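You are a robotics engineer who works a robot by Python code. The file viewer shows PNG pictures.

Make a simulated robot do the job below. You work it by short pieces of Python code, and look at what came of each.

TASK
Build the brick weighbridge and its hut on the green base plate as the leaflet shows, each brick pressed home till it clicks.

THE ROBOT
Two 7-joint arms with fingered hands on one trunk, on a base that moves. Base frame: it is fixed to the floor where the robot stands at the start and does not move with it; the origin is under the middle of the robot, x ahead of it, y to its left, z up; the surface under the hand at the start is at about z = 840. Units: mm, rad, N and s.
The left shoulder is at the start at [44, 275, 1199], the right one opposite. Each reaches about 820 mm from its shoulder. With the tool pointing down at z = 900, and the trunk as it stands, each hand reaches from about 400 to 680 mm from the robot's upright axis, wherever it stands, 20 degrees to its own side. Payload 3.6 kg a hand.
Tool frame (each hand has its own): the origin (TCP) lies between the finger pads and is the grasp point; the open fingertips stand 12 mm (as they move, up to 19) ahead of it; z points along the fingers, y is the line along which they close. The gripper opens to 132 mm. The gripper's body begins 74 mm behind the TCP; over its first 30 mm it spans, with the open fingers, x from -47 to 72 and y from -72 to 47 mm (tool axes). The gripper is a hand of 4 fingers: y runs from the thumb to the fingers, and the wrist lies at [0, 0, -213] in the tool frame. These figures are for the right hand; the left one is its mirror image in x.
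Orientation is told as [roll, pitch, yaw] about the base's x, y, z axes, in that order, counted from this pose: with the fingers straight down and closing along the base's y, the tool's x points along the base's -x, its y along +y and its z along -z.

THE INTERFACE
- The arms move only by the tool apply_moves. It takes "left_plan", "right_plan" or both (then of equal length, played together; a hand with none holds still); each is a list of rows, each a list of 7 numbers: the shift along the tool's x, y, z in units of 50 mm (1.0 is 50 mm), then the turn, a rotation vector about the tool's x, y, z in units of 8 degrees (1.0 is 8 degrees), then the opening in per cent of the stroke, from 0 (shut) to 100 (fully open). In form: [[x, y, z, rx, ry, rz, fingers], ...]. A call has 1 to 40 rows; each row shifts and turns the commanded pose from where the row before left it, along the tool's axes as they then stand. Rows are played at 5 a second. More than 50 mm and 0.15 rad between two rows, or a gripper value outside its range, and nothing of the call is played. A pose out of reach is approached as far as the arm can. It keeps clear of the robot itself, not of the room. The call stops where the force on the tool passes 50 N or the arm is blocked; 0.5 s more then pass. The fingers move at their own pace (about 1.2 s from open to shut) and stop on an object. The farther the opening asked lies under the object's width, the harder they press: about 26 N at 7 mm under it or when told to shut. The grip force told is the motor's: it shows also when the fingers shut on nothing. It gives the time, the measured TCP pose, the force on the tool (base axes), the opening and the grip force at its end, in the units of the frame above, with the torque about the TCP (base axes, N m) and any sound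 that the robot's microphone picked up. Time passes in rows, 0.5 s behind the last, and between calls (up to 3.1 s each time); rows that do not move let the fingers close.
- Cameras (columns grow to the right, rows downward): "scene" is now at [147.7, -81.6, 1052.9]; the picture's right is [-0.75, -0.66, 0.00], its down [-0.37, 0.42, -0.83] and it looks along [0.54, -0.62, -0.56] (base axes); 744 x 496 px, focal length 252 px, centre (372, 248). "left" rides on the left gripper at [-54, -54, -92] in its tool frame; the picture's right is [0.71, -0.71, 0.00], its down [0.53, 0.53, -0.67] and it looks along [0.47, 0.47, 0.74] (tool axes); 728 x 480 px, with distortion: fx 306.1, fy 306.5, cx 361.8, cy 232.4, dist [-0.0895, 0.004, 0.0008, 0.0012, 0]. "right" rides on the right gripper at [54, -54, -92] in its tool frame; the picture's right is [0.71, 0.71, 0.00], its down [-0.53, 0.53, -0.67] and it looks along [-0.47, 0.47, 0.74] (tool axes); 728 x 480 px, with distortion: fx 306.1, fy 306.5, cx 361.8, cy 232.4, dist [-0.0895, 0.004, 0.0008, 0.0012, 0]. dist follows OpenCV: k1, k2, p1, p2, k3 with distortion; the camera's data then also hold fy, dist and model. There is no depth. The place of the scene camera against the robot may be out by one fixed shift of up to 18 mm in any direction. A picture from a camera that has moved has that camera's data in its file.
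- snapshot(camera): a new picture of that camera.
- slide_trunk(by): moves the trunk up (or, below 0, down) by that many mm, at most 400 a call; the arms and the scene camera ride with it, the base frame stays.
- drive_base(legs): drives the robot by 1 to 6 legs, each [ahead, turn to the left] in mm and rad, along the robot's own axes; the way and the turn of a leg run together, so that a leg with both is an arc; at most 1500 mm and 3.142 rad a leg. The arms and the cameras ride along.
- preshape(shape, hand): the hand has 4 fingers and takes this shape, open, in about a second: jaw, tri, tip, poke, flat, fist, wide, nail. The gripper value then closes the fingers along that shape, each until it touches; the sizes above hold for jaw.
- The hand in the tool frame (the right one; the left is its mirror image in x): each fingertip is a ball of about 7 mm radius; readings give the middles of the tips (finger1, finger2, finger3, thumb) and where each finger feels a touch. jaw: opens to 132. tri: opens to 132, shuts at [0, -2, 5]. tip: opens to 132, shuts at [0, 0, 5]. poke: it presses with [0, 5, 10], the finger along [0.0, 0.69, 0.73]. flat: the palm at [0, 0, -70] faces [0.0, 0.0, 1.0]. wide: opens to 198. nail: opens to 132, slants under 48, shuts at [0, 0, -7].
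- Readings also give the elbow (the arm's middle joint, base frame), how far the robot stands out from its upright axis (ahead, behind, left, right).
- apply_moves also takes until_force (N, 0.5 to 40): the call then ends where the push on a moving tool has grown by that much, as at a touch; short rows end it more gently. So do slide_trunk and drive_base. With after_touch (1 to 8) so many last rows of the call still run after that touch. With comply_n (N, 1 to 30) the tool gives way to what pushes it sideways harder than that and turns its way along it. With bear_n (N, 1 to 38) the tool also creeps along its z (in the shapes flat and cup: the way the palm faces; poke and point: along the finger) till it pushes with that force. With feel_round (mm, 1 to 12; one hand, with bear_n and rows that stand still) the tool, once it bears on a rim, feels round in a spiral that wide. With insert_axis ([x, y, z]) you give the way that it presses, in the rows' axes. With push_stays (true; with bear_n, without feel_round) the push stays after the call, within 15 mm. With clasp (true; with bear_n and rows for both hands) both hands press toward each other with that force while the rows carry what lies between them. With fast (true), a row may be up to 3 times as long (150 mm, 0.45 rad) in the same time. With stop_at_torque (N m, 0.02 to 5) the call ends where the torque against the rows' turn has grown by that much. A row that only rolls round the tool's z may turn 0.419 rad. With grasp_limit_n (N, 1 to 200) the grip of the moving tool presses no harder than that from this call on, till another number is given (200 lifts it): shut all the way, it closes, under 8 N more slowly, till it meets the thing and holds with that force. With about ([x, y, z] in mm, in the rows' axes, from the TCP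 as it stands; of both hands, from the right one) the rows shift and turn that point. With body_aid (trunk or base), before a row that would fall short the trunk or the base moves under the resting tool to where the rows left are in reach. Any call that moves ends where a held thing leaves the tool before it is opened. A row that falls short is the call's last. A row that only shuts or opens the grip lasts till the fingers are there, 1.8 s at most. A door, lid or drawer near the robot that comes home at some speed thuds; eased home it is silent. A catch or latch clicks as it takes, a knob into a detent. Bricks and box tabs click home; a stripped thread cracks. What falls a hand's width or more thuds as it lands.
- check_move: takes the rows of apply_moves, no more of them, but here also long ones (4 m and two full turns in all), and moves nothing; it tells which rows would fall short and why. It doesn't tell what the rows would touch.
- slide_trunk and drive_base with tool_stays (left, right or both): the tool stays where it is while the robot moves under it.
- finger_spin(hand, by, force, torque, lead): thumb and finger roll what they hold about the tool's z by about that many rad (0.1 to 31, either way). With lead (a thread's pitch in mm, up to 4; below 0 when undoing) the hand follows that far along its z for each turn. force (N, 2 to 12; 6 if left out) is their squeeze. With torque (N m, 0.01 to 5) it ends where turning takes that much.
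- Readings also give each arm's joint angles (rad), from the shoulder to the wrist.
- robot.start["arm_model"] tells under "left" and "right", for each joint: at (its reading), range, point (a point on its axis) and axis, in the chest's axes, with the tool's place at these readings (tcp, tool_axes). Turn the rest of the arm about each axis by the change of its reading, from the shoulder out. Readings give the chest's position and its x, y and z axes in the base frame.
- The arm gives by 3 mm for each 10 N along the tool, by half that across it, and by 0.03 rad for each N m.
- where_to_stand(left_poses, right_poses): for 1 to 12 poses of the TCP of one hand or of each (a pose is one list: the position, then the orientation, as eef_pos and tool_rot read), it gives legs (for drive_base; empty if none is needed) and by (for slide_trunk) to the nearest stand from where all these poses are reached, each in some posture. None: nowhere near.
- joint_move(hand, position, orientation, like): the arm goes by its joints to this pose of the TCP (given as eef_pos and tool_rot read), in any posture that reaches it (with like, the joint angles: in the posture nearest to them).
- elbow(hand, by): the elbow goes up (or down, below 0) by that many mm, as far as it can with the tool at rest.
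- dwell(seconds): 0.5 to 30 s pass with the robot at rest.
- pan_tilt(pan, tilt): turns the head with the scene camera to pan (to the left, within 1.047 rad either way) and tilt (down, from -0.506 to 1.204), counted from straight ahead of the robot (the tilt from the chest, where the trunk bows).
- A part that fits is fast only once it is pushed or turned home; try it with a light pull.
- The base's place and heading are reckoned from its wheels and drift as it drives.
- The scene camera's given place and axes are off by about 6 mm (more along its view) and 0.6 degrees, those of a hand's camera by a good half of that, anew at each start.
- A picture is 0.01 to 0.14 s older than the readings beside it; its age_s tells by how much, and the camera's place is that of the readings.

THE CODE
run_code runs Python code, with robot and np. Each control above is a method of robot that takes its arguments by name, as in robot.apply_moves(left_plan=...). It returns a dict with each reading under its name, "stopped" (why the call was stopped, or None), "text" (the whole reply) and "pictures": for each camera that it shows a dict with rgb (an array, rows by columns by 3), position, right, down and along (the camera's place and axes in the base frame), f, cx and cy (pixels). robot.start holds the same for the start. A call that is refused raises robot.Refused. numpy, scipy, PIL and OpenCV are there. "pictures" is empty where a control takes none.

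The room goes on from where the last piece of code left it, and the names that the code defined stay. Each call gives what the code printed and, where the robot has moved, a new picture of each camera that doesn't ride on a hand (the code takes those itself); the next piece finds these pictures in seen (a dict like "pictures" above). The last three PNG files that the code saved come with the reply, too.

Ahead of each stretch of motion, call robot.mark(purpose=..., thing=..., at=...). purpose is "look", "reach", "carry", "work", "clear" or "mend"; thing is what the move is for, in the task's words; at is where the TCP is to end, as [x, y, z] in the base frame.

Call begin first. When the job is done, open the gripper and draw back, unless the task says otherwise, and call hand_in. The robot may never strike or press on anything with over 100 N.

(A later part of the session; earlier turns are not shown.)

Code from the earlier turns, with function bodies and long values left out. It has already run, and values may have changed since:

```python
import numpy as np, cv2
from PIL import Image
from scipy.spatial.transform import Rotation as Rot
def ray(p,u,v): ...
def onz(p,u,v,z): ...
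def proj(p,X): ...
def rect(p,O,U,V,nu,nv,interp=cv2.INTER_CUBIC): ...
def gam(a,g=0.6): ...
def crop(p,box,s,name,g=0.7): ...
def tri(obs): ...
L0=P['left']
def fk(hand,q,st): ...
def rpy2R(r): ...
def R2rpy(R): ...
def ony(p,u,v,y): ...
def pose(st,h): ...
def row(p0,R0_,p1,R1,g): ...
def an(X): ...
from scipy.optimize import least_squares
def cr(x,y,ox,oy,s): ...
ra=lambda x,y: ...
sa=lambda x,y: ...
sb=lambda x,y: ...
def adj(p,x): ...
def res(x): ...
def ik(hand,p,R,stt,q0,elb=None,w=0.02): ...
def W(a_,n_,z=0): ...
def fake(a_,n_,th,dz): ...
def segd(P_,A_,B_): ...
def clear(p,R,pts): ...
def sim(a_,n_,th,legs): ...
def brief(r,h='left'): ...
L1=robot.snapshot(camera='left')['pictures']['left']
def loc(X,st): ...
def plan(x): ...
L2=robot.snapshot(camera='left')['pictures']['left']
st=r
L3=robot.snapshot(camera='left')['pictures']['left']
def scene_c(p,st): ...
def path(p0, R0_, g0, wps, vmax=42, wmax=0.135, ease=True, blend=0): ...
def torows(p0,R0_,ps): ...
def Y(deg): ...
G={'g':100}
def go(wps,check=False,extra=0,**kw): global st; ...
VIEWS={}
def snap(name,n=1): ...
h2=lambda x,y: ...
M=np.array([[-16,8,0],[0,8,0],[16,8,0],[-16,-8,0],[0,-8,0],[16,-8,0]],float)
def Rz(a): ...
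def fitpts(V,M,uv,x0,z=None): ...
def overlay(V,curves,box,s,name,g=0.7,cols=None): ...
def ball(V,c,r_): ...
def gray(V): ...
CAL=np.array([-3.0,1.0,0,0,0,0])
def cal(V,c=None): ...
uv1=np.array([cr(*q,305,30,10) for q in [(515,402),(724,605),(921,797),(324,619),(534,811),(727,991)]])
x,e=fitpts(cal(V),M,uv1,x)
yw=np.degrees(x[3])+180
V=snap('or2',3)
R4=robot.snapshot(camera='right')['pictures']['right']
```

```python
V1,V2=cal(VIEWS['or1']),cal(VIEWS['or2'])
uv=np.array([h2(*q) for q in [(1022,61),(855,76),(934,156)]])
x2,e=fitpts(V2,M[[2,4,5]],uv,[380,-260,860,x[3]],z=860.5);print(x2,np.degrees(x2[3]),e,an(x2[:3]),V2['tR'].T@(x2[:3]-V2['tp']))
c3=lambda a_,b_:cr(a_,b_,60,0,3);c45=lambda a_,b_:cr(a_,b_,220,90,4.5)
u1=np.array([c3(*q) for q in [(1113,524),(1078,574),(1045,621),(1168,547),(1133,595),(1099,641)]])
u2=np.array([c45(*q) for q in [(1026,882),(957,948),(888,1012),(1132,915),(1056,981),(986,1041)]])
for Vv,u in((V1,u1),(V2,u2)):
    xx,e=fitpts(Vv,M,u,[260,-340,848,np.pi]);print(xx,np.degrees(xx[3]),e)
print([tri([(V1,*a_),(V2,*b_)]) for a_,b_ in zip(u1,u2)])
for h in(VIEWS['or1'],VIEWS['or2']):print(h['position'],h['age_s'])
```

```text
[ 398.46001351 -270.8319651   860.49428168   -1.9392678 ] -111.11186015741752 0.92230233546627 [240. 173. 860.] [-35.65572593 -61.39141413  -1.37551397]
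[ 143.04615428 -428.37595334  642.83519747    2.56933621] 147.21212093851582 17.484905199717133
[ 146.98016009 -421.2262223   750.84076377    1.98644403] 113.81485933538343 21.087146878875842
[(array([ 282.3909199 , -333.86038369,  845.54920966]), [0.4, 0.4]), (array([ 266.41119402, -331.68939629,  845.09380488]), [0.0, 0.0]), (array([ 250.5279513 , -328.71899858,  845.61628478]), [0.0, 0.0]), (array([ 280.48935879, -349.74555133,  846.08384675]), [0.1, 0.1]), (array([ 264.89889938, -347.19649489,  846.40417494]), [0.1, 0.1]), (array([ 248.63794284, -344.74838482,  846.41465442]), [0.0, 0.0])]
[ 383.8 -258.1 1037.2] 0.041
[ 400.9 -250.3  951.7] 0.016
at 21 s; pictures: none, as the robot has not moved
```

```python
yw=np.degrees(x2[3])+90
p0,_=pose(st,'left')
robot.mark(purpose='mend',thing='yellow 2x3 brick',at=[round(x2[0]),round(x2[1]),853])
r=go([(p0+[0,0,32],Y(52),48),([x2[0],x2[1],900],Y(yw),56)])
V=snap('or3',3);crop(V,(0,0,728,480),2,'l.png',0.8)
```

```text
t 23.6 stop None pos [396.7, -271.1, 900.4] rot [-0.002, -0.002, -0.368] F [-0.2, -0.1, -0.8] T [-0.02, 0.0, 0.01] open 72.7 grip 0.0
  q [1.183, 1.319, -1.998, 2.196, -2.168, 0.829, 0.37] elbow [  44.  218. 1322.] tcp [241. 171. 900.]
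  > left joints allow a turn about the tool's z of: [3.665, -2.793]
  err [-1.8 -0.3  0.4] [-0.003 -0.001  0.   ] rows 12
at 24 s; pictures: scene, l.png
```

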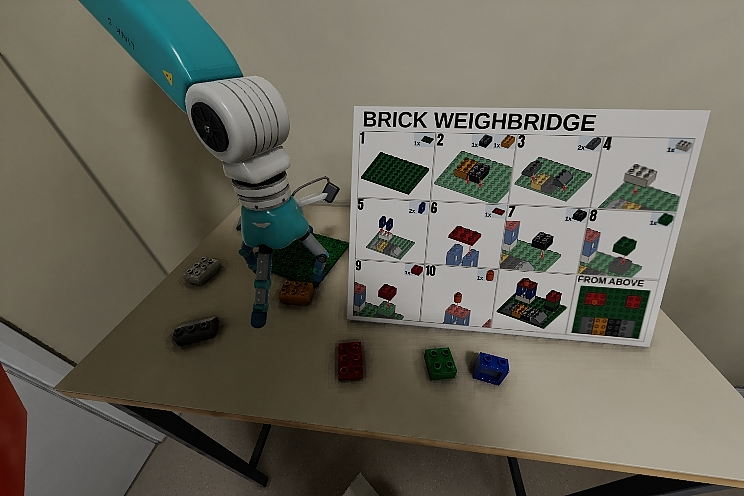

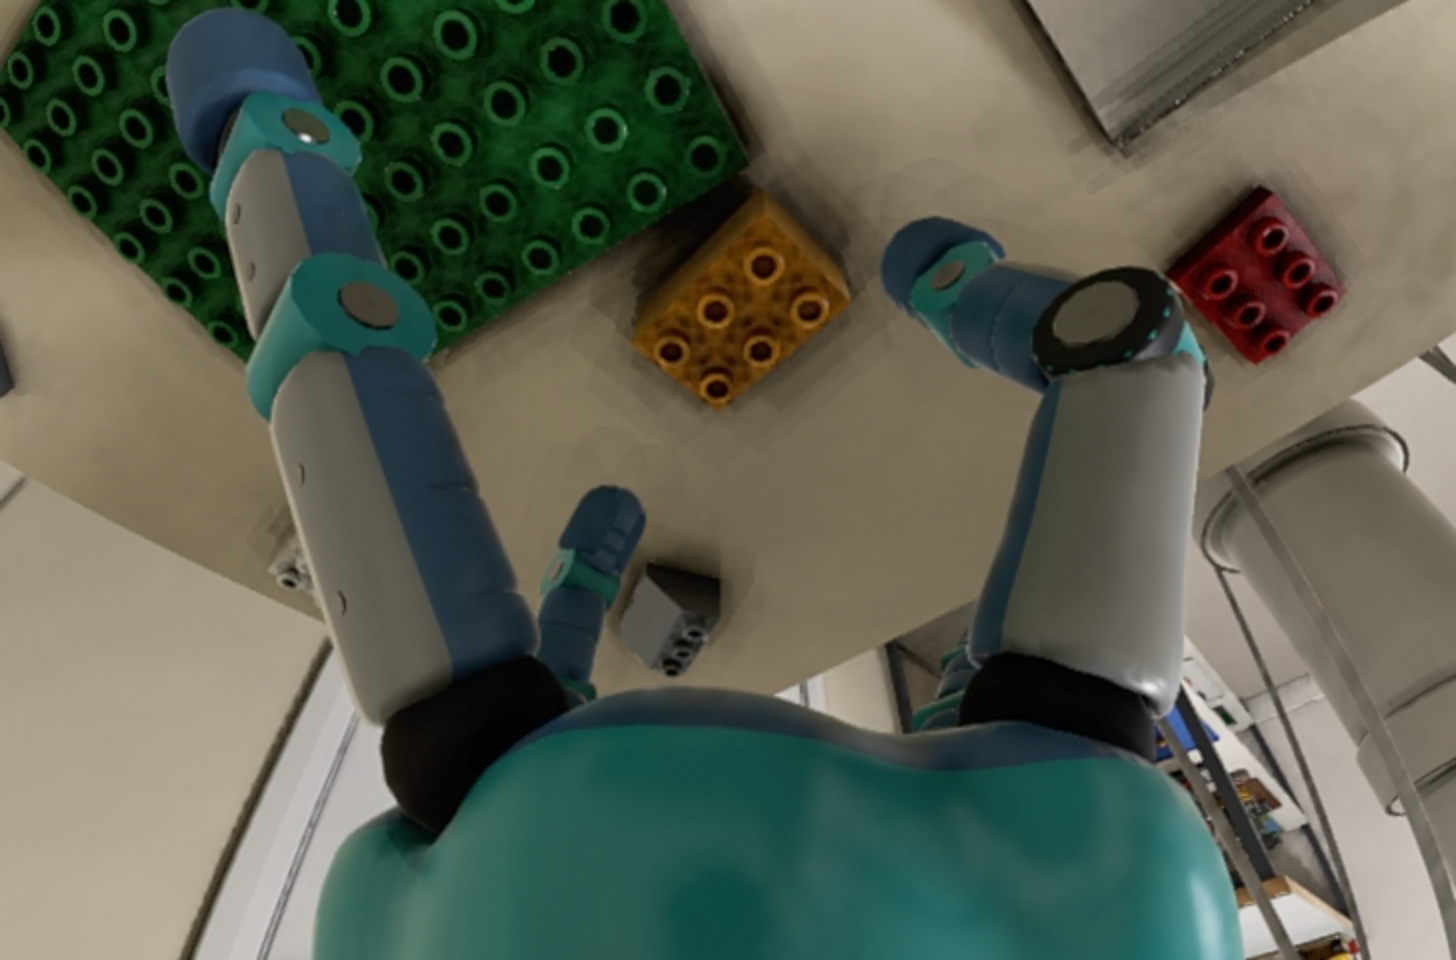

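```python
def tmpl(res_=0.2,ri=3.0,ro=4.7):
    n=int(ro/res_)+1;yy,xx=np.mgrid[-n:n+1,-n:n+1]*res_;rr=np.hypot(xx,yy)
    T=1/(1+np.exp(-(rr-ri)/0.25));m=(rr<ro-0.3)&(rr>1.2);return T.astype(np.float32),m.astype(np.float32),n
TT,TM,TN=tmpl()
def studs(V,Xs,search=3,E=np.eye(3)):
    g=dict(V);g['rgb']=np.log(V['rgb'].astype(np.float32).sum(2)+25);out=[];sc=[]
    k=int(search/0.2);n=TN+k
    for X in Xs:
        c=proj(V,X)
        if not(4<c[0]<V['rgb'].shape[1]-4 and 4<c[1]<V['rgb'].shape[0]-4) or (X-V['position'])@V['along']<20: out.append(c);sc.append(0);continue
        pt=rect(g,X-n*0.2*(E[:,0]+E[:,1]),0.2*E[:,0],0.2*E[:,1],2*n+1,2*n+1)
        cc=np.nan_to_num(cv2.matchTemplate(pt,TT,cv2.TM_CCOEFF_NORMED,mask=TM),posinf=0,neginf=0)
        i,j=np.unravel_index(cc.argmax(),cc.shape)
        if i in(0,2*k) or j in(0,2*k): out.append(c);sc.append(0);continue
        di=(cc[i-1,j]-cc[i+1,j])/(2*(cc[i-1,j]-2*cc[i,j]+cc[i+1,j])-1e-9);dj=(cc[i,j-1]-cc[i,j+1])/(2*(cc[i,j-1]-2*cc[i,j]+cc[i,j+1])-1e-9)
        out.append(proj(V,X+0.2*((j+dj-k)*E[:,0]+(i+di-k)*E[:,1])));sc.append(cc[i,j])
    return np.array(out),np.array(sc)
def grid(nx,ny): return np.array([[(i-(nx-1)/2)*16,(j-(ny-1)/2)*16,0] for i in range(nx) for j in range(ny)],float)
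def place(Mm,x): return Mm@Rz(x[3]).T+x[:3]
def fitgrid(V,Mm,x,z=None,thr=0.7,searches=(5,2,1.5)):
    x=np.array(x,float)
    for s_ in searches:
        uv,sc=studs(V,place(Mm,x),s_);ok=sc>thr
        def f(y):
            e=(proj(V,place(Mm[ok],y))-uv[ok]).ravel()
            return np.r_[e,(y[2]-z)*10] if z is not None else e
        s=least_squares(f,x,loss='soft_l1',f_scale=0.5);x=s.x
    e=np.linalg.norm(proj(V,place(Mm,x))-uv,axis=1);ok&=e<1.5
    return x,uv,ok,e
def ring(X,r_=4.7,E=np.eye(3)):
    t=np.linspace(0,2*np.pi,30)[:,None];return X+r_*(np.cos(t)*E[:,0]+np.sin(t)*E[:,1])
V3=cal(VIEWS['or3']);PG=grid(10,8)
# plate: x along the columns (left to right), y along the rows (front to back)
uvp=np.array([h2(*q) for q in [(706,155),(647,191),(591,226),(667,88),(625,17),(451,317)]])
idx=[9*8+0,8*8+0,7*8+0,9*8+1,9*8+2,4*8+0]
xp,e=fitpts(V3,PG[idx],uvp,[510,-290,847,np.radians(-127)]);print(xp,np.degrees(xp[3]),e)
xp,uvP,okP,e=fitgrid(V3,PG,xp,searches=(2,1.5));print(xp,np.degrees(xp[3]),okP.sum(),e[okP].mean())
G32=grid(3,2)
xo,uvO,okO,e=fitgrid(V3,G32,x2);print(xo,np.degrees(xo[3]),okO,e.round(2))
xr0=np.array([265.5,-339.3,845.8,np.radians(171)])
for Vv in(V1,V2,V3):
    xr,uv,ok,e=fitgrid(Vv,G32,xr0,thr=0.5);print('red',xr,np.degrees(xr[3]),ok,e.round(2))
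overlay(V3,[ring(X) for X in place(PG,xp)[okP]]+[ring(X) for X in place(G32,xo)]+[ring(X) for X in place(G32,xr)],(0,0,728,260),2.2,'a.png')
```

```text
[ 506.56311798 -277.09798501  846.8442171    -2.20626741] -126.40981132999929 0.8082452286059265
[ 506.84357412 -276.98550272  846.12398928   -2.2124793 ] -126.76572594648594 34 0.21752370818436145
[ 396.34274282 -270.37475074  859.92234905   -1.92993063] -110.57687986706857 [ True  True  True  True  True  True] [0.15 0.09 0.17 0.08 0.12 0.08]
red [ 267.85562834 -338.14995661  849.48839727    2.99652826] 171.68842235073177 [ True  True  True  True  True  True] [0.09 0.11 0.3  0.12 0.42 0.28]
red [ 267.15459059 -338.26569868  847.53578046    2.9956698 ] 171.63923631741622 [ True  True  True  True  True  True] [0.24 0.27 0.08 0.31 0.26 0.12]
red [ 265.90933737 -337.51682583  848.55136851    2.99107176] 171.3757883355904 [ True  True  True  True  True  True] [0.14 0.08 0.08 0.07 0.26 0.16]
at 24 s; pictures: a.png
```

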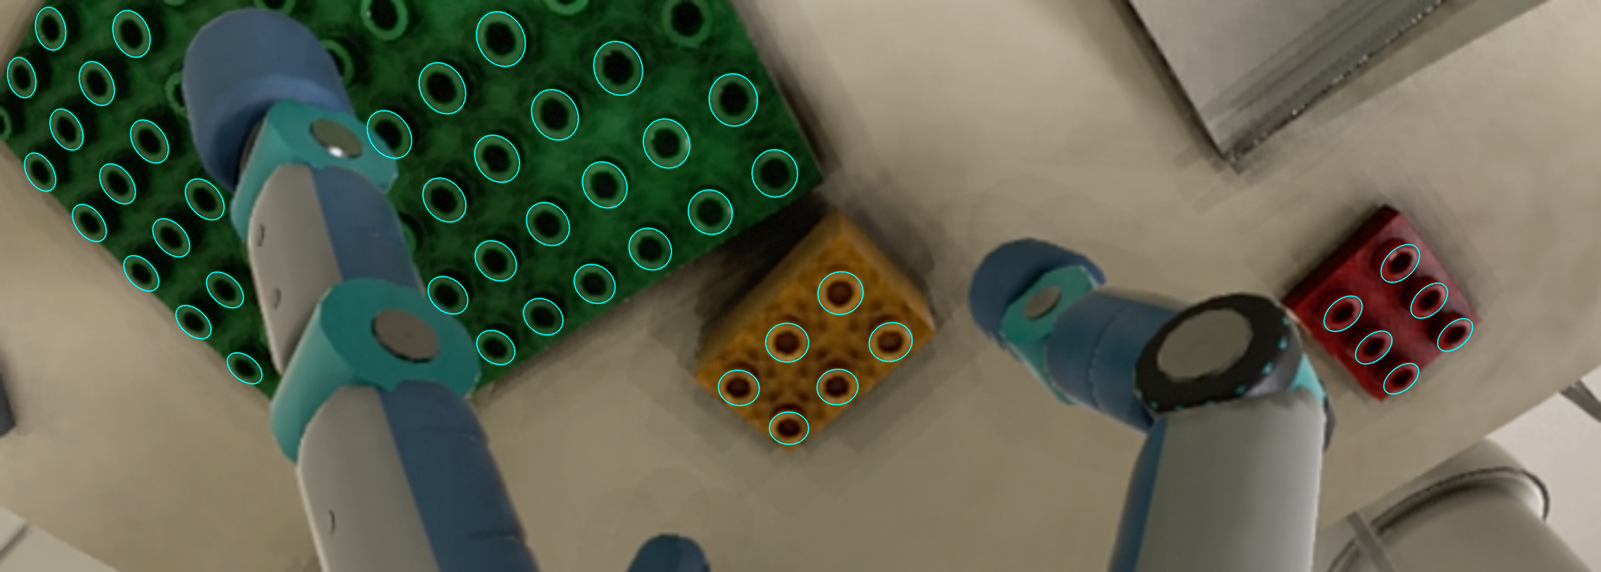

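```python
OBS=[];OBJ={}
def addobs(vn,on,Mm,x,thr=0.7,**kw):
    xx,uv,ok,e=fitgrid(cal(VIEWS[vn]),Mm,x,thr=thr,**kw)
    OBS[:]=[o_ for o_ in OBS if o_[:2]!=(vn,on)]
    if ok.sum()>=2: OBS.append((vn,on,Mm[ok],uv[ok]));OBJ.setdefault(on,xx)
    return xx,ok,e
addobs('or1','y0',G32,x);addobs('or2','y1',G32,x2,searches=(2,));addobs('or3','y1',G32,xo);addobs('or3','plate',PG,xp)
for vn in('or1','or2','or3'):addobs(vn,'redpl',G32,xr0,thr=0.5)
def bundle(show=True,sp=0.25,sr=0.0008,pitch=False):
    global CAL
    vs=sorted({o_[0] for o_ in OBS});os_=sorted({o_[1] for o_ in OBS})
    def f(y):
        out=[y[:3]/3.5,y[3:6]/0.006,[y[6]/(0.01 if pitch else 1e-5)]];cams={}
        for i,vn in enumerate(vs):
            d=y[7+4*len(os_)+6*i:][:6];cams[vn]=cal(VIEWS[vn],y[:6]+d);out+=[d[:3]/sp,d[3:]/sr]
        for vn,on,Mm,uv in OBS:
            out.append((proj(cams[vn],place(Mm*(1+y[6]),y[7+4*os_.index(on):][:4]))-uv).ravel()/0.3)
        return np.concatenate(out)
    y0=np.r_[CAL,0,np.concatenate([OBJ[k] for k in os_]),np.zeros(6*len(vs))]
    s=least_squares(f,y0,loss='soft_l1',x_scale='jac');y=s.x;CAL=y[:6].copy()
    for i,k in enumerate(os_):OBJ[k]=y[7+4*i:][:4].copy()
    if show:
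        cov=np.sqrt(np.diag(np.linalg.inv(s.jac.T@s.jac)))
        print('CAL',CAL.round(4),'sd',cov[:6].round(4),'scale',round(y[6],4),'rms',np.sqrt((s.fun**2).mean()).round(2))
        for k in os_:print(' ',k,OBJ[k][:3].round(1),np.degrees(OBJ[k][3]).round(2))
        for i,vn in enumerate(vs):print(' ',vn,y[7+4*len(os_)+6*i:][:6].round(4))
np.set_printoptions(suppress=True,linewidth=160)
bundle(pitch=True);bundle()
for k,v in VIEWS.items():print(k,(v['tR'].T@(v['position']-v['tp'])).round(1))
```

```text
CAL [-3.927   0.4156  0.3934  0.0011 -0.0041 -0.003 ] sd [0.5769 2.4014 2.6555 0.0015 0.0049 0.0053] scale 0.0046 rms 0.39
  plate [ 508.8 -276.5  845.7] -126.73
  redpl [ 266.4 -337.1  846.1] 171.48
  y0 [ 325.5 -272.   858.8] -117.62
  y1 [ 397.9 -269.8  858.9] -110.52
  or1 [-0.0199 -0.0647  0.026   0.0002 -0.0001 -0.    ]
  or2 [ 0.0144  0.0254  0.029  -0.0001 -0.0001  0.    ]
  or3 [-0.0078  0.0399 -0.0538 -0.      0.0001 -0.    ]
CAL [-3.6838  0.5554  0.5234  0.0012 -0.0041 -0.0032] sd [0.4872 2.4127 2.6701 0.0015 0.005  0.0053] scale 0.0 rms 0.4
  plate [ 508.2 -276.7  846.3] -126.72
  redpl [ 266.8 -337.   846.6] 171.48
  y0 [ 325.7 -272.1  859.5] -117.61
  y1 [ 397.7 -270.   859.4] -110.51
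  or1 [-0.0321 -0.14    0.026   0.0003 -0.0001 -0.0001]
  or2 [ 0.0263  0.1151  0.0065 -0.0003 -0.      0.0001]
  or3 [-0.0072  0.0205 -0.0298 -0.      0.0001 -0.0001]
or1 [-55.8 -53.9 -93.4]
or2 [-54.8 -53.5 -92.6]
or3 [-53.7 -53.4 -92.4]
at 24 s; pictures: none, as the robot has not moved
```

```python
MS=[]
for v,tp,tr in [(L0,robot.start['left_eef_pos'],robot.start['left_tool_rot']),(L1,[178.2,-240.7,1297.1],[0,0,-0.784]),(L2,[99.9,-562.1,1295.7],[0.002,0.003,-0.968]),(L3,[100.2,-562.6,1295.4],[0.002,0.003,-0.968])]:
    MS.append((v,np.array(tp),rpy2R(tr)))
def Bof(v):
    B=np.array([v['right'],v['down'],v['along']]).T;u_,_,vt=np.linalg.svd(B);return u_@vt
def mount():
    global MB,MP
    al=MS+[(v,v['tp'],v['tR']) for v in VIEWS.values()]
    MB=Rot.from_matrix([R.T@Bof(v) for v,p,R in al]).mean().as_matrix()
    ps=np.array([MB@Bof(v).T@(v['position']-p) for v,p,R in al]);MP=ps.mean(0);return MP.round(2),ps.std(0).round(2)
print(mount())
def tcp(v):
    R=Bof(v)@MB.T;return np.array(v['position'])-R@MP,R
def now(): return tcp(robot.snapshot(camera='left')['pictures']['left'])
CMD=[None]
def go(wps,check=False,extra=0,rows_after=(),**kw):
    global st
    p0,R0_=now();pk={k:kw.pop(k) for k in ('vmax','wmax','ease') if k in kw}
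    ps=path(p0,R0_,G['g'],wps,**pk);rows=torows(p0,R0_,ps)+[[0,0,0,0,0,0,float(ps[-1][2])]]*extra+list(rows_after)
    c=robot.check_move(left_plan=rows)
    if check or 'every row is in reach' not in c['text']:
        print(len(rows),'rows:',c['text'][:500]);return None
    r=robot.apply_moves(left_plan=rows,**kw);st=r;G['g']=rows[-1][6];brief(r)
    p,R=now();print('  tcp',p.round(2),'err',(p-ps[-1][0]).round(2),Rot.from_matrix(R@ps[-1][1].T).as_rotvec().round(4),'rows',len(rows))
    return r
for k,v in VIEWS.items():print(k,tcp(v)[0].round(2),R2rpy(tcp(v)[1]).round(4))
xo=OBJ['y1'];yw=np.degrees(xo[3])+90
robot.mark(purpose='reach',thing='yellow 2x3 brick',at=[round(xo[0]),round(xo[1]),853])
r=go([([xo[0],xo[1],853],Y(yw),56,20)])
V=snap('or4',2);print(addobs('or4','y1',G32,xo));print(addobs('or4','plate',PG,OBJ['plate'],searches=(2,1.5))[0]);crop(V,(220,90,540,330),4.5,'a.png',0.7)
```

```text
(array([-54.16, -53.42, -92.87]), array([0.85, 0.57, 0.47]))
or1 [ 310.19 -278.53  944.6 ] [0.0032 0.0017 1.0506]
or2 [ 327.86 -272.86  859.14] [0.0036 0.0021 1.0794]
or3 [ 396.48 -270.74  899.99] [-0.0003 -0.0025 -0.3693]
t 24.8 stop None pos [398.2, -270.5, 852.2] rot [0.0, -0.003, -0.356] F [-0.5, -0.2, 1.3] T [0.05, -0.01, 0.01] open 72.7 grip 0.0
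  q [1.068, 1.225, -1.981, 2.065, -2.241, 0.773, 0.405] elbow [  56.  226. 1287.] tcp [240. 173. 852.]
  > left_touch: [-, [0.1, 44.3, 12.8], -, -]
  > left joints allow a turn about the tool's z of: [3.84, -3.84]
  tcp [ 399.1  -270.26  852.89] err [ 1.37 -0.24 -0.11] [ 0.001  -0.0006  0.0021] rows 4
(array([ 398.64684752, -270.21697618,  859.44384796,   -1.92853236]), array([ True,  True,  True,  True,  True,  True]), array([0.15649059, 0.11316917, 0.0364894 , 0.046188  , 0.18525265, 0.16704573]))
[ 509.05588403 -276.86179428  846.40789061   -2.21086962]
at 25 s; pictures: scene, a.png
```

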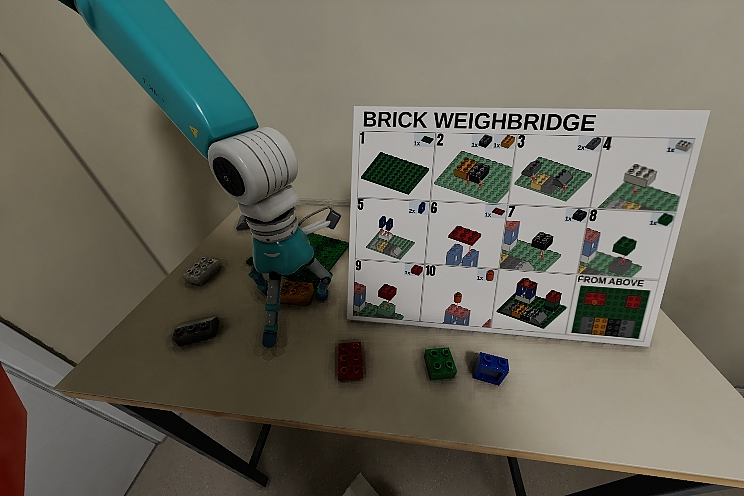

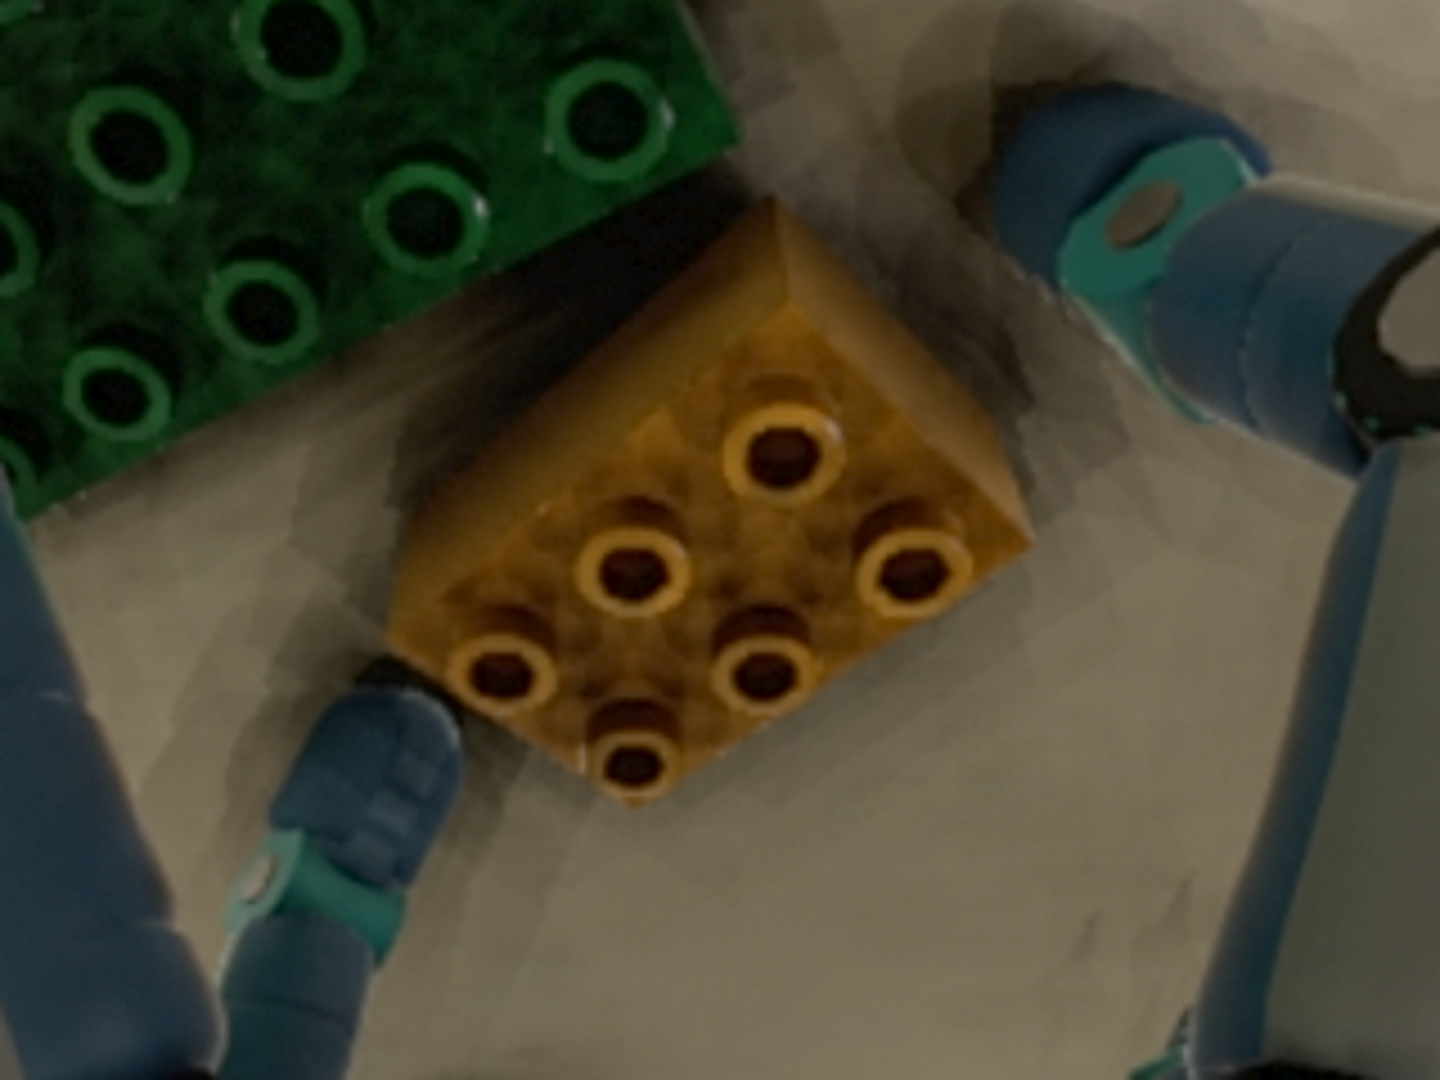

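```python
V4=cal(VIEWS['or4']);xo=np.array([398.647,-270.217,859.444,-1.92853])
uv=np.array([c45(*q) for q in [(790,305),(772,197),(1033,543),(385,640)]])
for q in uv:
    print([(Rz(xo[3]).T@(onz(V4,*q,z)-xo[:3])).round(1) for z in (xo[2]-3.5,xo[2]-4.5,xo[2]-22.7,xo[2]-23.7)])
p,R=now()
robot.mark(purpose='reach',thing='yellow 2x3 brick',at=[399,-270,858])
r=go([([xo[0],xo[1],857.7],R,50)],rows_after=[[0,0,0,0,0,0,26],[0,0,0,0,0,0,26]])
print(r['left_fingertips'])
V=snap('or5',2);crop(V,(220,90,540,330),4.5,'a.png',0.7)
```

```text
[array([23.7, 15.7, -3.5]), array([23.4, 15.2, -4.5]), array([ 18.1,   6.9, -22.7]), array([ 17.8,   6.4, -23.7])]
[array([28.3, 22.8, -3.5]), array([28. , 22.4, -4.5]), array([ 23.6,  15.5, -22.7]), array([ 23.3,  15.1, -23.7])]
[array([ 23.9, -14.8,  -3.5]), array([ 23.6, -15.6,  -4.5]), array([ 18.2, -30.1, -22.7]), array([ 17.9, -30.9, -23.7])]
[array([-22.7,  16.1,  -3.5]), array([-23.5,  15.6,  -4.5]), array([-38.3,   7.4, -22.7]), array([-39.1,   6.9, -23.7])]
t 26.4 stop None pos [398.2, -268.9, 857.5] rot [-0.001, -0.001, -0.357] F [0.1, 0.7, -0.3] T [0.03, 0.0, 0.02] open 46.7 grip 26.0
  q [1.077, 1.236, -1.979, 2.079, -2.236, 0.78, 0.401] elbow [  53.  222. 1289.] tcp [239. 172. 858.]
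  > left_mean force: [0.11, 0.12, -0.02]
  > left_touch: [-, [0.6, 22.7, 3.9], -, [-0.4, -25.8, 3.9]]
  > left joints allow a turn about the tool's z of: [3.84, -3.84]
  tcp [ 398.44 -270.51  858.66] err [-0.21 -0.3   0.96] [-0.0019  0.0003 -0.0009] rows 3
[[-81.6, 0.5, 0.9], [0.4, 26.0, 3.8], [80.7, -0.4, 0.8], [0.4, -27.7, 3.5]]
at 26 s; pictures: scene, a.png
```

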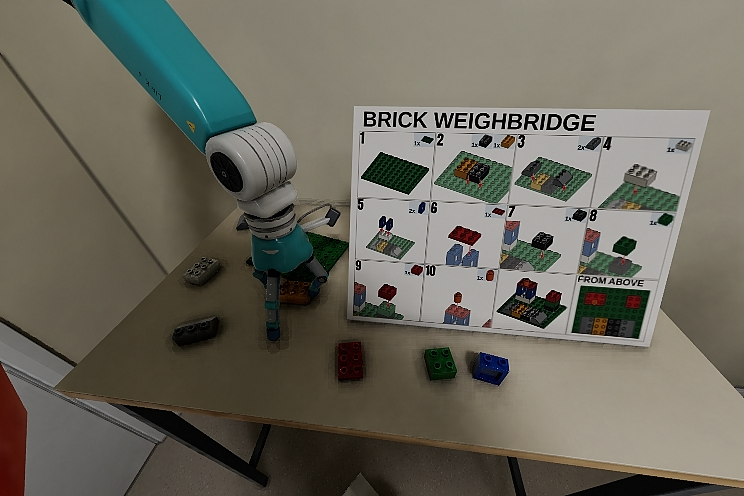

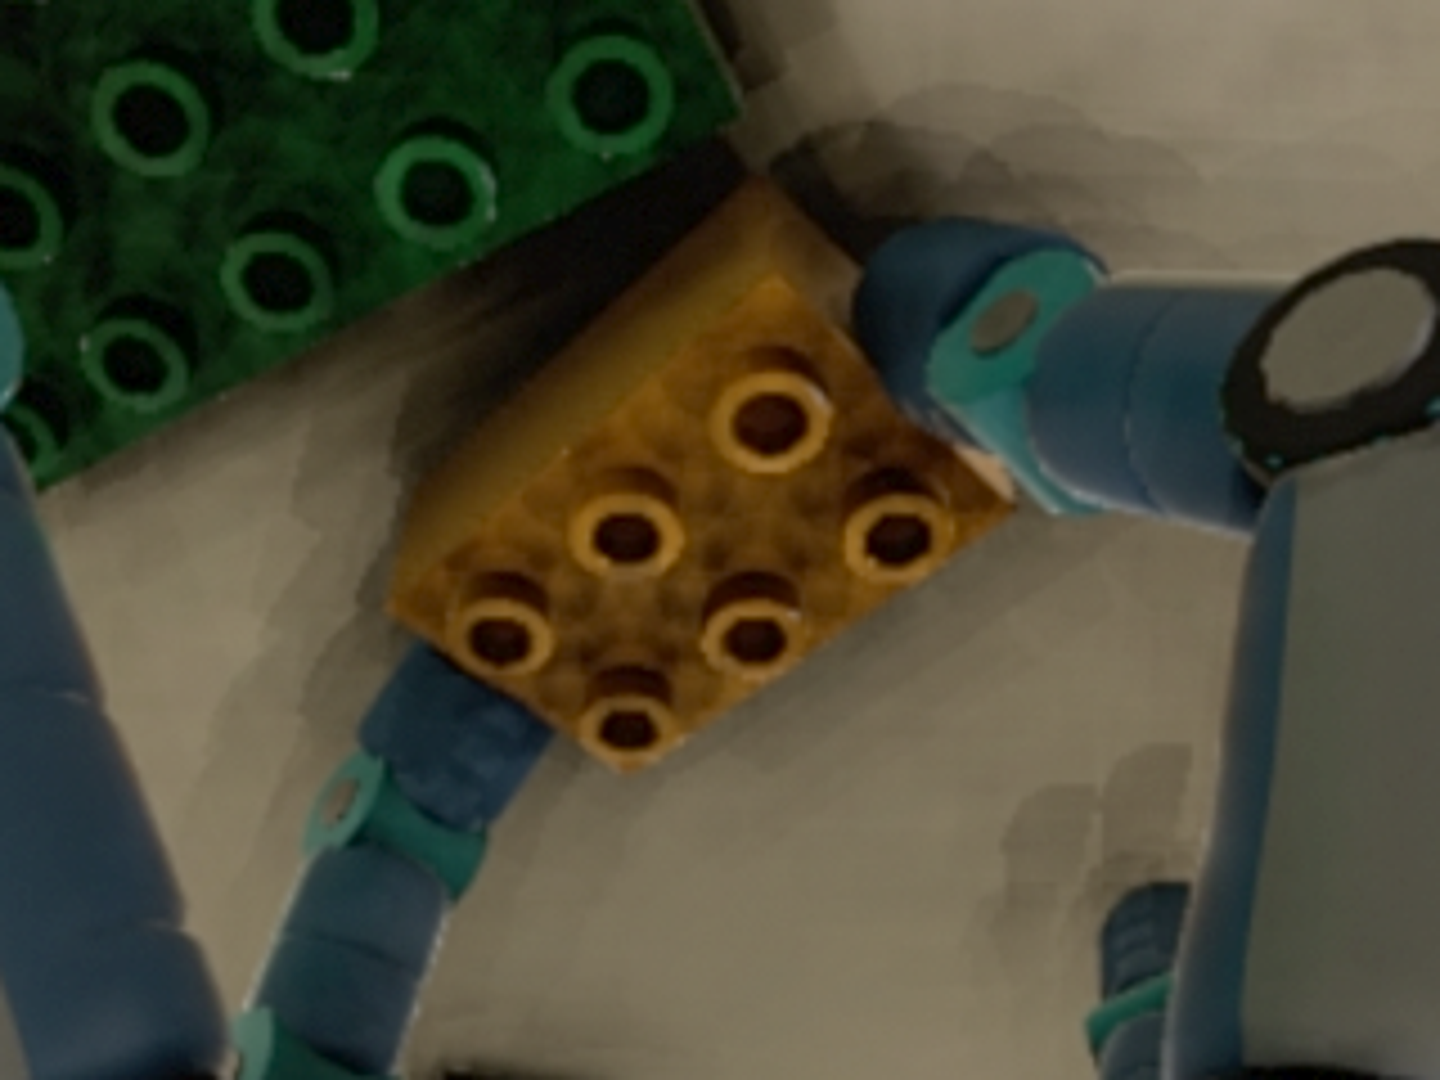

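```python
ZFIX={'y0':863.3,'y1':863.3}
def bundle(show=True,sp=0.25,sr=0.0008):
    global CAL
    vs=sorted({o_[0] for o_ in OBS});os_=sorted({o_[1] for o_ in OBS})
    def f(y):
        out=[y[:3]/3.5,y[3:6]/0.006];cams={}
        for i,vn in enumerate(vs):
            d=y[6+4*len(os_)+6*i:][:6];cams[vn]=cal(VIEWS[vn],y[:6]+d);out+=[d[:3]/sp,d[3:]/sr]
        for vn,on,Mm,uv in OBS:
            out.append((proj(cams[vn],place(Mm,y[6+4*os_.index(on):][:4]))-uv).ravel()/0.3)
        for k,z in ZFIX.items():
            if k in os_:out.append([(y[6+4*os_.index(k)+2]-z)/0.3])
        return np.concatenate(out)
    y0=np.r_[CAL,np.concatenate([OBJ[k] for k in os_]),np.zeros(6*len(vs))]
    s=least_squares(f,y0,loss='soft_l1',x_scale='jac',max_nfev=40);y=s.x;CAL=y[:6].copy()
    for i,k in enumerate(os_):OBJ[k]=y[6+4*i:][:4].copy()
    if show:
        cov=np.sqrt(np.diag(np.linalg.inv(s.jac.T@s.jac)))
        print('CAL',CAL.round(4),'sd',cov[:6].round(4),'rms',np.sqrt((s.fun**2).mean()).round(2))
        for k in os_:print(' ',k,OBJ[k][:3].round(1),np.degrees(OBJ[k][3]).round(2))
        print('  view offsets',np.abs(y[6+4*len(os_):].reshape(-1,6)).max(0).round(4))
CAL=CAL+[0,2.6,-2.9,0,0,0]
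for k in OBJ:OBJ[k][2]+=3.9
bundle()
def fit6(V,Mm,c,R,thr=0.6,searches=(3,1.5),prior=0.05):
    # pose of a stud pattern, with tilt
    for s_ in searches:
        uv,sc=studs(V,Mm@R.T+c,s_,R);ok=sc>thr
        def f(y): return np.r_[(proj(V,Mm[ok]@(Rot.from_rotvec(y[3:]).as_matrix()@R).T+c+y[:3])-uv[ok]).ravel()/0.2,y[3:5]/prior]
        s=least_squares(f,np.zeros(6),loss='soft_l1');c=c+s.x[:3];R=Rot.from_rotvec(s.x[3:]).as_matrix()@R
    return c,R,ok,np.linalg.norm(proj(V,Mm@R.T+c)-uv,axis=1)
V5=cal(VIEWS['or5']);c,Rb,ok,e=fit6(V5,G32,OBJ['y1'][:3],Rz(OBJ['y1'][3]));p,R=tcp(VIEWS['or5'])
print(c,Rot.from_matrix(Rb).as_euler('xyz',degrees=True),e.round(2),R.T@(c-p))
HELD=[R.T@(c-p),R.T@Rb]
def PL(u,v,dz=0):
    x=OBJ['plate'];return x[:3]+Rz(x[3])@np.array([u,v,dz])
def aim(cT,RT,up=0):
    R=RT@HELD[1].T;return cT+[0,0,up]-R@HELD[0],R
cT=PL(-16,-40,19.2);RT=Rz(OBJ['plate'][3]+np.pi/2)
pT,RtT=aim(cT,RT,10);print(pT,R2rpy(RtT))
```

```text
CAL [-3.3319  3.0961 -2.3515  0.0015 -0.0041 -0.0031] sd [0.4797 0.4531 0.4503 0.0011 0.0049 0.0053] rms 0.52
  plate [ 508.3 -277.   850.2] -126.7
  redpl [ 267.  -337.3  850.4] 171.48
  y0 [ 325.9 -272.4  863.3] -117.62
  y1 [ 397.9 -270.3  863.3] -110.51
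  view offsets [0.3713 0.173  0.2113 0.0003 0.0001 0.0004]
[ 398.29006594 -270.57711319  864.63743251] [   0.34417174   -0.09895148 -110.44619661] [0.11 0.14 0.07 0.15 0.04 0.05] [ 0.1112312  -0.11646678 -5.97373477]
[ 485.76274923 -240.12863967  873.42459478] [0.00100846 0.00540008 0.9304023 ]
at 26 s; pictures: none, as the robot has not moved
```

```python
c,Rb,ok,e=fit6(V5,G32,OBJ['y1'][:3],Rz(OBJ['y1'][3]),prior=0.003);p,R=tcp(VIEWS['or5']);HELD=[R.T@(c-p),R.T@Rb];print(HELD[0])
pT,RtT=aim(cT,RT,11)
robot.mark(purpose='carry',thing='yellow 2x3 brick',at=(pT-[0,0,11]).round().tolist())
r=go([(p+[0,0,26],R,26),(pT+[0,0,10],RtT,26),(pT,RtT,26,20)])
def measure(name,Mm,cT,RT,prior=0.02,thr=0.6,pthr=0.75,n=2):
    global HELD
    V=snap(name,n);Vc=cal(V);p,R=tcp(V)
    c,Rb,ok,e=fit6(Vc,Mm,p+R@HELD[0],R@HELD[1],prior=prior,thr=thr)
    print('held',(R.T@(c-p)).round(2),'was',HELD[0].round(2),'tilt',np.degrees(Rot.from_matrix(Rb@RT.T).as_rotvec()).round(2),ok.sum(),e.round(2))
    xp,uv,okP,e=fitgrid(Vc,PG,OBJ['plate'],thr=pthr,searches=(3,1.5));print('plate',xp[:3].round(2),np.degrees(xp[3]).round(2),okP.sum(),e[okP].mean().round(2),'was',OBJ['plate'][:3].round(2))
    HELD=[R.T@(c-p),R.T@Rb]
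    loc_=Rz(xp[3]).T@(c-xp[:3]);print('brick in plate axes',loc_.round(2),'yaw',((np.degrees(Rot.from_matrix(Rz(xp[3]).T@Rb).as_rotvec()[2])+45)%90-45).round(2))
    overlay(Vc,[ring(X) for X in place(PG,xp)[okP]]+[ring(X,E=Rb) for X in Mm@Rb.T+c],(100,0,640,360),2.8,'a.png')
    return xp,c,Rb
xp,c,Rb=measure('or6',G32,cT,RT)
```

```text
[ 0.15841317 -0.07509973 -5.89742014]
t 29.2 stop None pos [486.8, -240.5, 872.9] rot [-0.002, -0.005, 0.932] F [-0.4, 0.0, 0.1] T [0.01, 0.01, -0.01] open 46.8 grip 26.3
  q [0.988, 1.433, -1.834, 1.936, -1.951, 0.721, 1.21] elbow [   3.  201. 1312.] tcp [180. 245. 873.]
  > left_touch: [-, [-0.2, 22.8, 4.3], -, [0.2, -25.8, 4.3]]
  > left joints allow a turn about the tool's z of: [4.538, -1.92]
  tcp [ 486.51 -239.9   874.67] err [0.66 0.2  0.17] [ 0.0031 -0.0035  0.001 ] rows 12
held [-0.   -0.21 -6.32] was [ 0.16 -0.08 -5.9 ] tilt [ 0.39 -0.02  0.01] 6 [0.07 0.11 0.11 0.09 0.06 0.02]
plate [ 506.85 -279.13  851.59] -126.92 42 0.18 was [ 508.32 -277.    850.2 ]
brick in plate axes [-19.13 -39.63  29.41] yaw 0.24
at 29 s; pictures: scene, a.png
```

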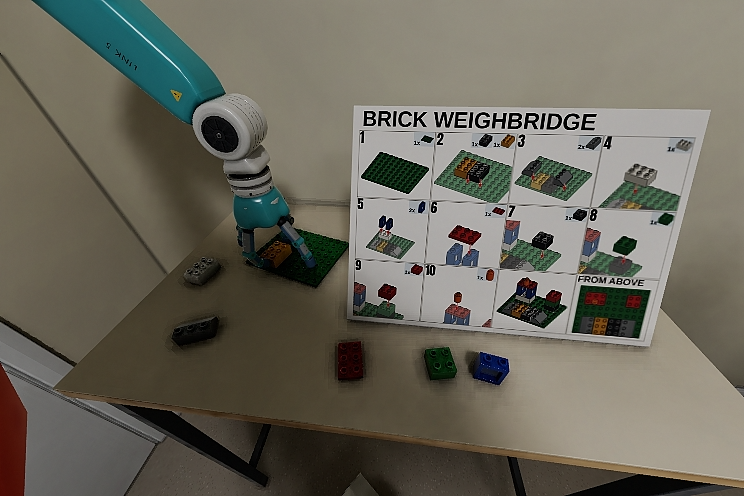

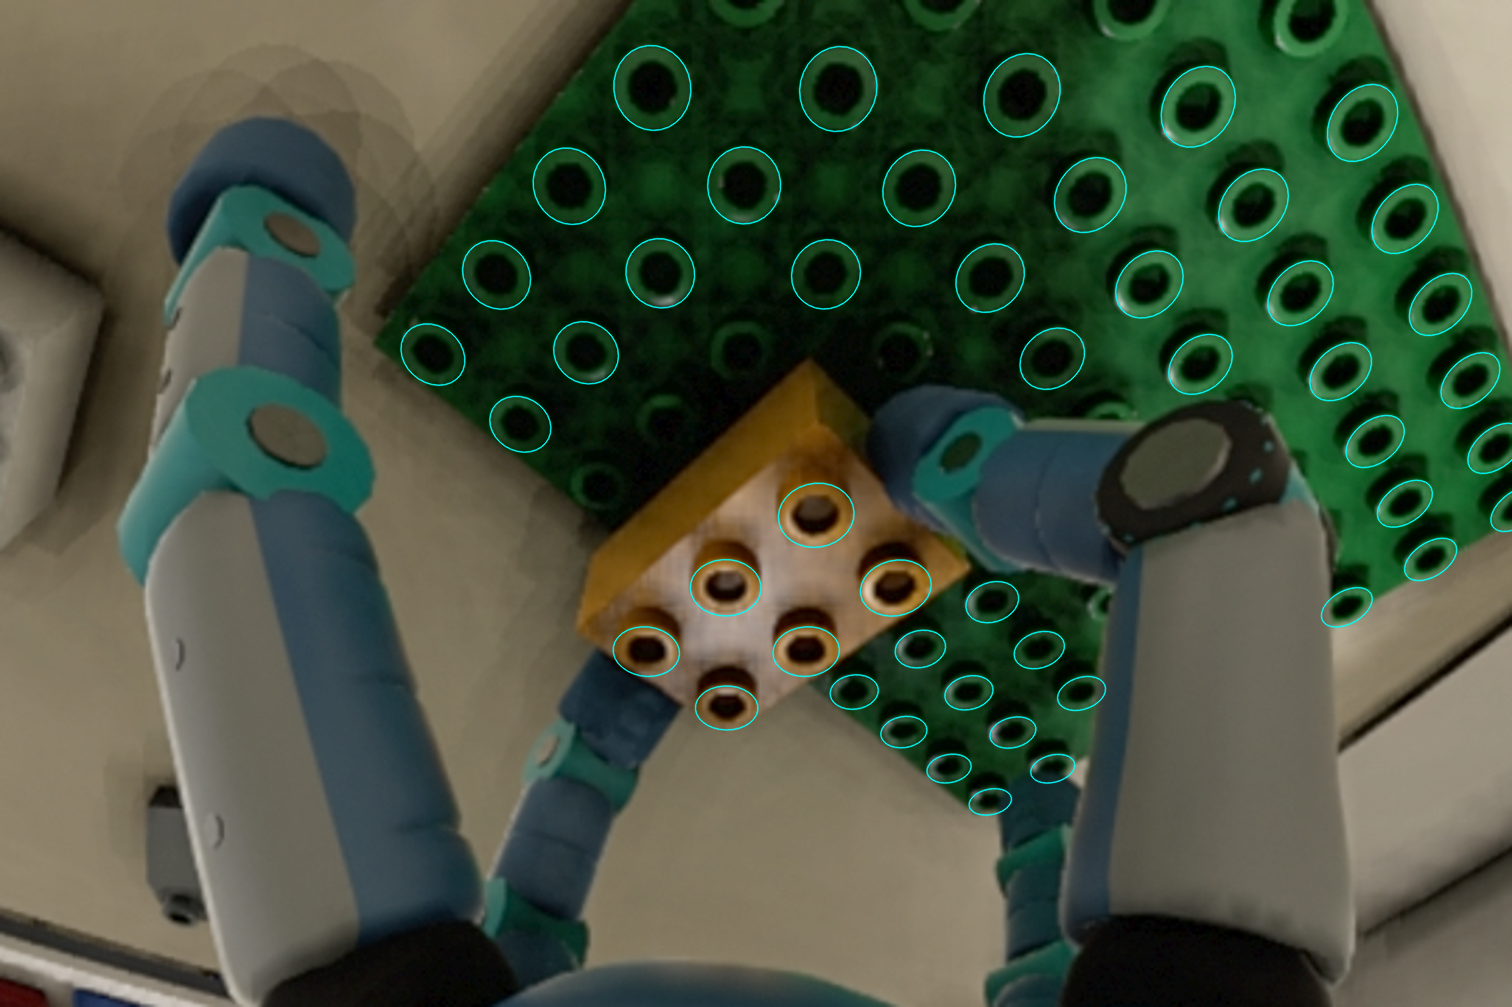

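```python
def correct(xp,c,Rb,u,v,h,level=True):
    # tool pose that puts the held studs' centre at plate (u,v), h above the plate's stud tops
    p,R=now();tg=xp[:3]+Rz(xp[3])@np.array([u,v,h])
    yaw=((Rot.from_matrix(Rz(xp[3]).T@Rb).as_euler('xyz')[2]+np.pi/4)%(np.pi/2)-np.pi/4)
    dR=Rz(-yaw)
    if level:
        ax=np.cross(Rb[:,2],[0,0,1]);dR=dR@Rot.from_rotvec(ax*level).as_matrix()
    return tg+dR@(p-c),dR@R
pT,RtT=correct(xp,c,Rb,-16,-40,19.2+4.5+1.5,0.7)
robot.mark(purpose='carry',thing='yellow 2x3 brick',at=(pT-[0,0,6]).round().tolist())
r=go([(pT,RtT,26)])
xp,c,Rb=measure('or7',G32,cT,RT)
```

```text
t 29.8 stop None pos [482.2, -241.4, 868.7] rot [-0.006, 0.005, 0.934] F [-0.6, 0.3, 0.4] T [0.03, -0.04, -0.01] open 46.8 grip 25.7
  q [0.977, 1.422, -1.829, 1.932, -1.967, 0.712, 1.225] elbow [   5.  200. 1309.] tcp [183. 241. 869.]
  > left_touch: [-, [0.2, 23.0, 3.7], -, [-0.1, -25.2, 4.4]]
  > left joints allow a turn about the tool's z of: [4.538, -1.92]
  tcp [ 485.52 -242.3   870.62] err [ 1.19 -0.09  0.15] [-0.0026  0.0018  0.0044] rows 1
held [ 0.04 -0.16 -6.25] was [-0.   -0.21 -6.32] tilt [-0.    0.16 -0.04] 6 [0.08 0.04 0.19 0.04 0.06 0.04]
plate [ 508.86 -279.26  851.26] -126.9 45 0.19 was [ 508.32 -277.    850.2 ]
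brick in plate axes [-15.52 -40.72  25.6 ] yaw 0.17
at 30 s; pictures: scene, a.png
```

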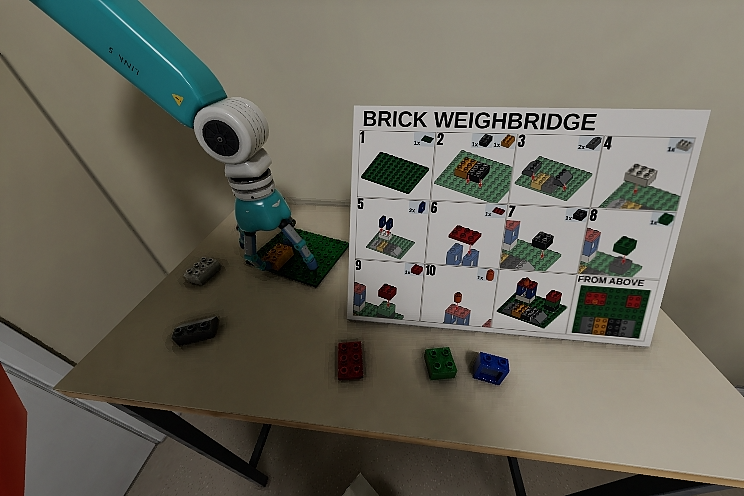

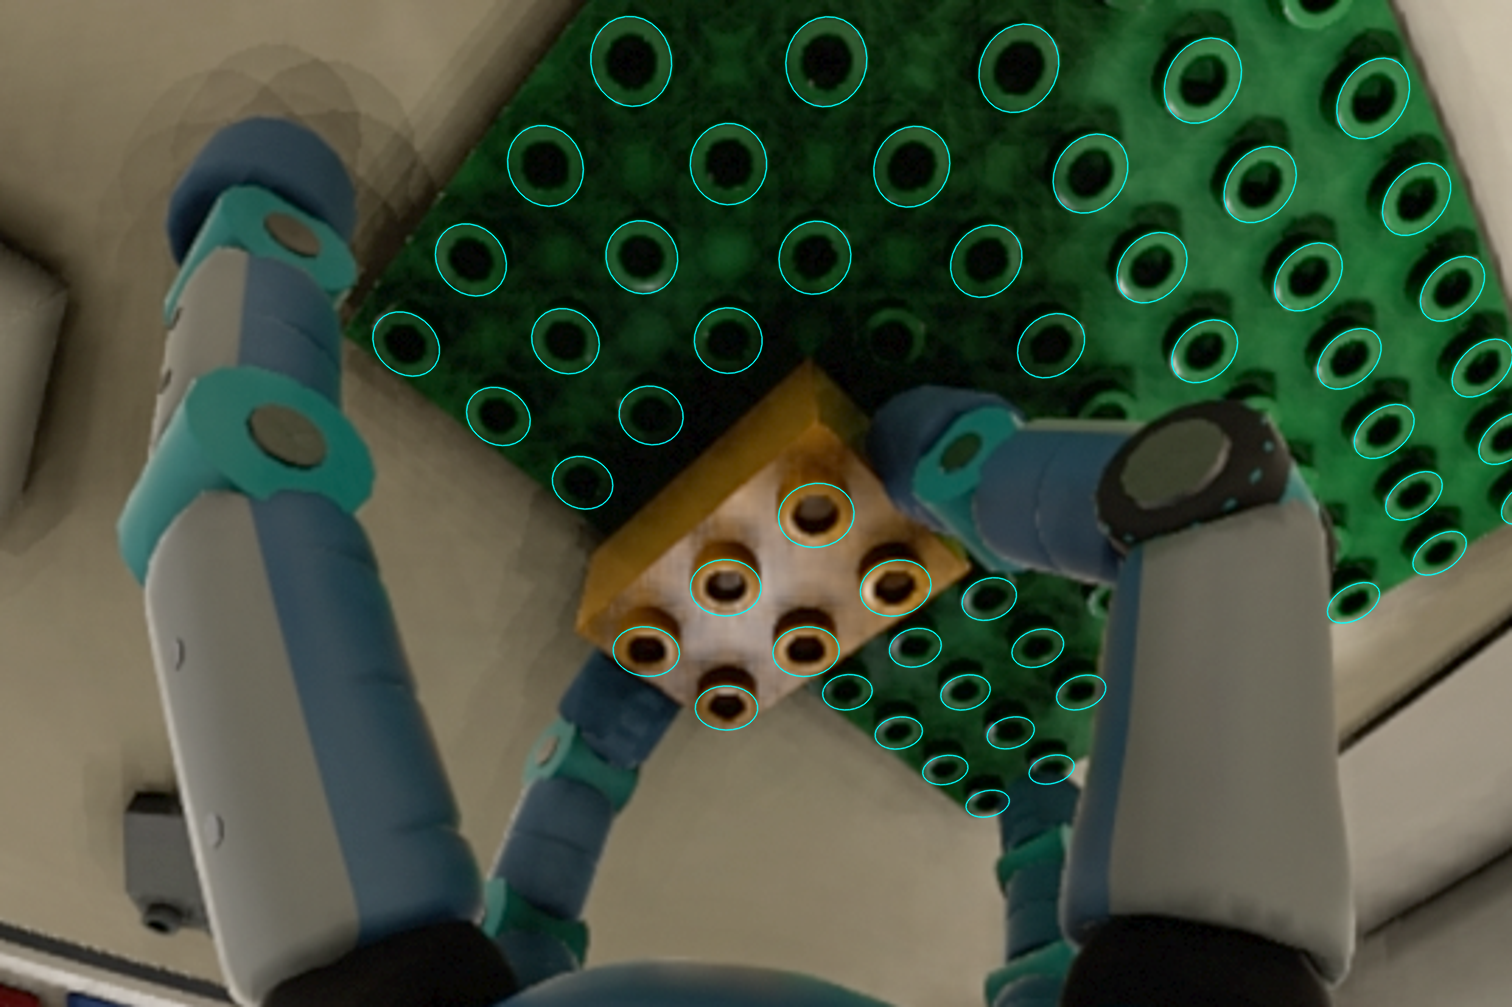

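```python
def rel(dw,dR=None,g=None):
    p,R=now();return row(p,R,p+np.array(dw,float),R if dR is None else dR@R,G['g'] if g is None else g)
def play(rows,**kw):
    global st
    r=robot.apply_moves(left_plan=rows,**kw);st=r;G['g']=rows[-1][6];brief(r);return r
def down(mm,n=1): return [[0,0,mm/50,0,0,0,G['g']]]*n
pT,RtT=correct(xp,c,Rb,-16,-40,19.2+4.5+1.0,0)
p,R=now()
robot.mark(purpose='work',thing='yellow 2x3 brick',at=(pT-[0,0,5.5]).round().tolist())
r=play([row(p,R,pT,RtT,26)]+down(1.5,9),until_force=16)
xp,c,Rb=measure('or8',G32,cT,RT)
```

```text
t 32.5 stop stopped in row 10 (left hand): the force on the tool changed by as much as was asked; the commanded pose now lies on the row's line, as far along as the tool got pos [483.5, -242.4, 862.7] rot [-0.007, 0.004, 0.93] F [-1.0, 0.4, 5.8] T [0.01, 0.01, -0.03] open 46.8 grip 26.5
  q [0.962, 1.407, -1.824, 1.911, -1.97, 0.702, 1.222] elbow [   7.  201. 1304.] tcp [183. 242. 863.]
  > left_touch: [-, [0.5, 22.8, 3.0], -, [0.3, -24.9, 4.5]]
  > left joints allow a turn about the tool's z of: [4.538, -1.92]
  > heard: click
  > stopped in row 10 (left hand): the force on the tool changed by as much as was asked; the commanded pose now lies on the row's line, as far along as the tool got
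held [ 0.06 -0.22 -6.81] was [ 0.04 -0.16 -6.25] tilt [-0.03  0.1   0.17] 6 [0.09 0.2  0.17 0.1  0.16 0.04]
plate [ 506.63 -277.34  850.96] -126.61 40 0.2 was [ 508.32 -277.    850.2 ]
brick in plate axes [-16.3  -39.75  19.68] yaw 0.08
at 33 s; pictures: scene, a.png
```

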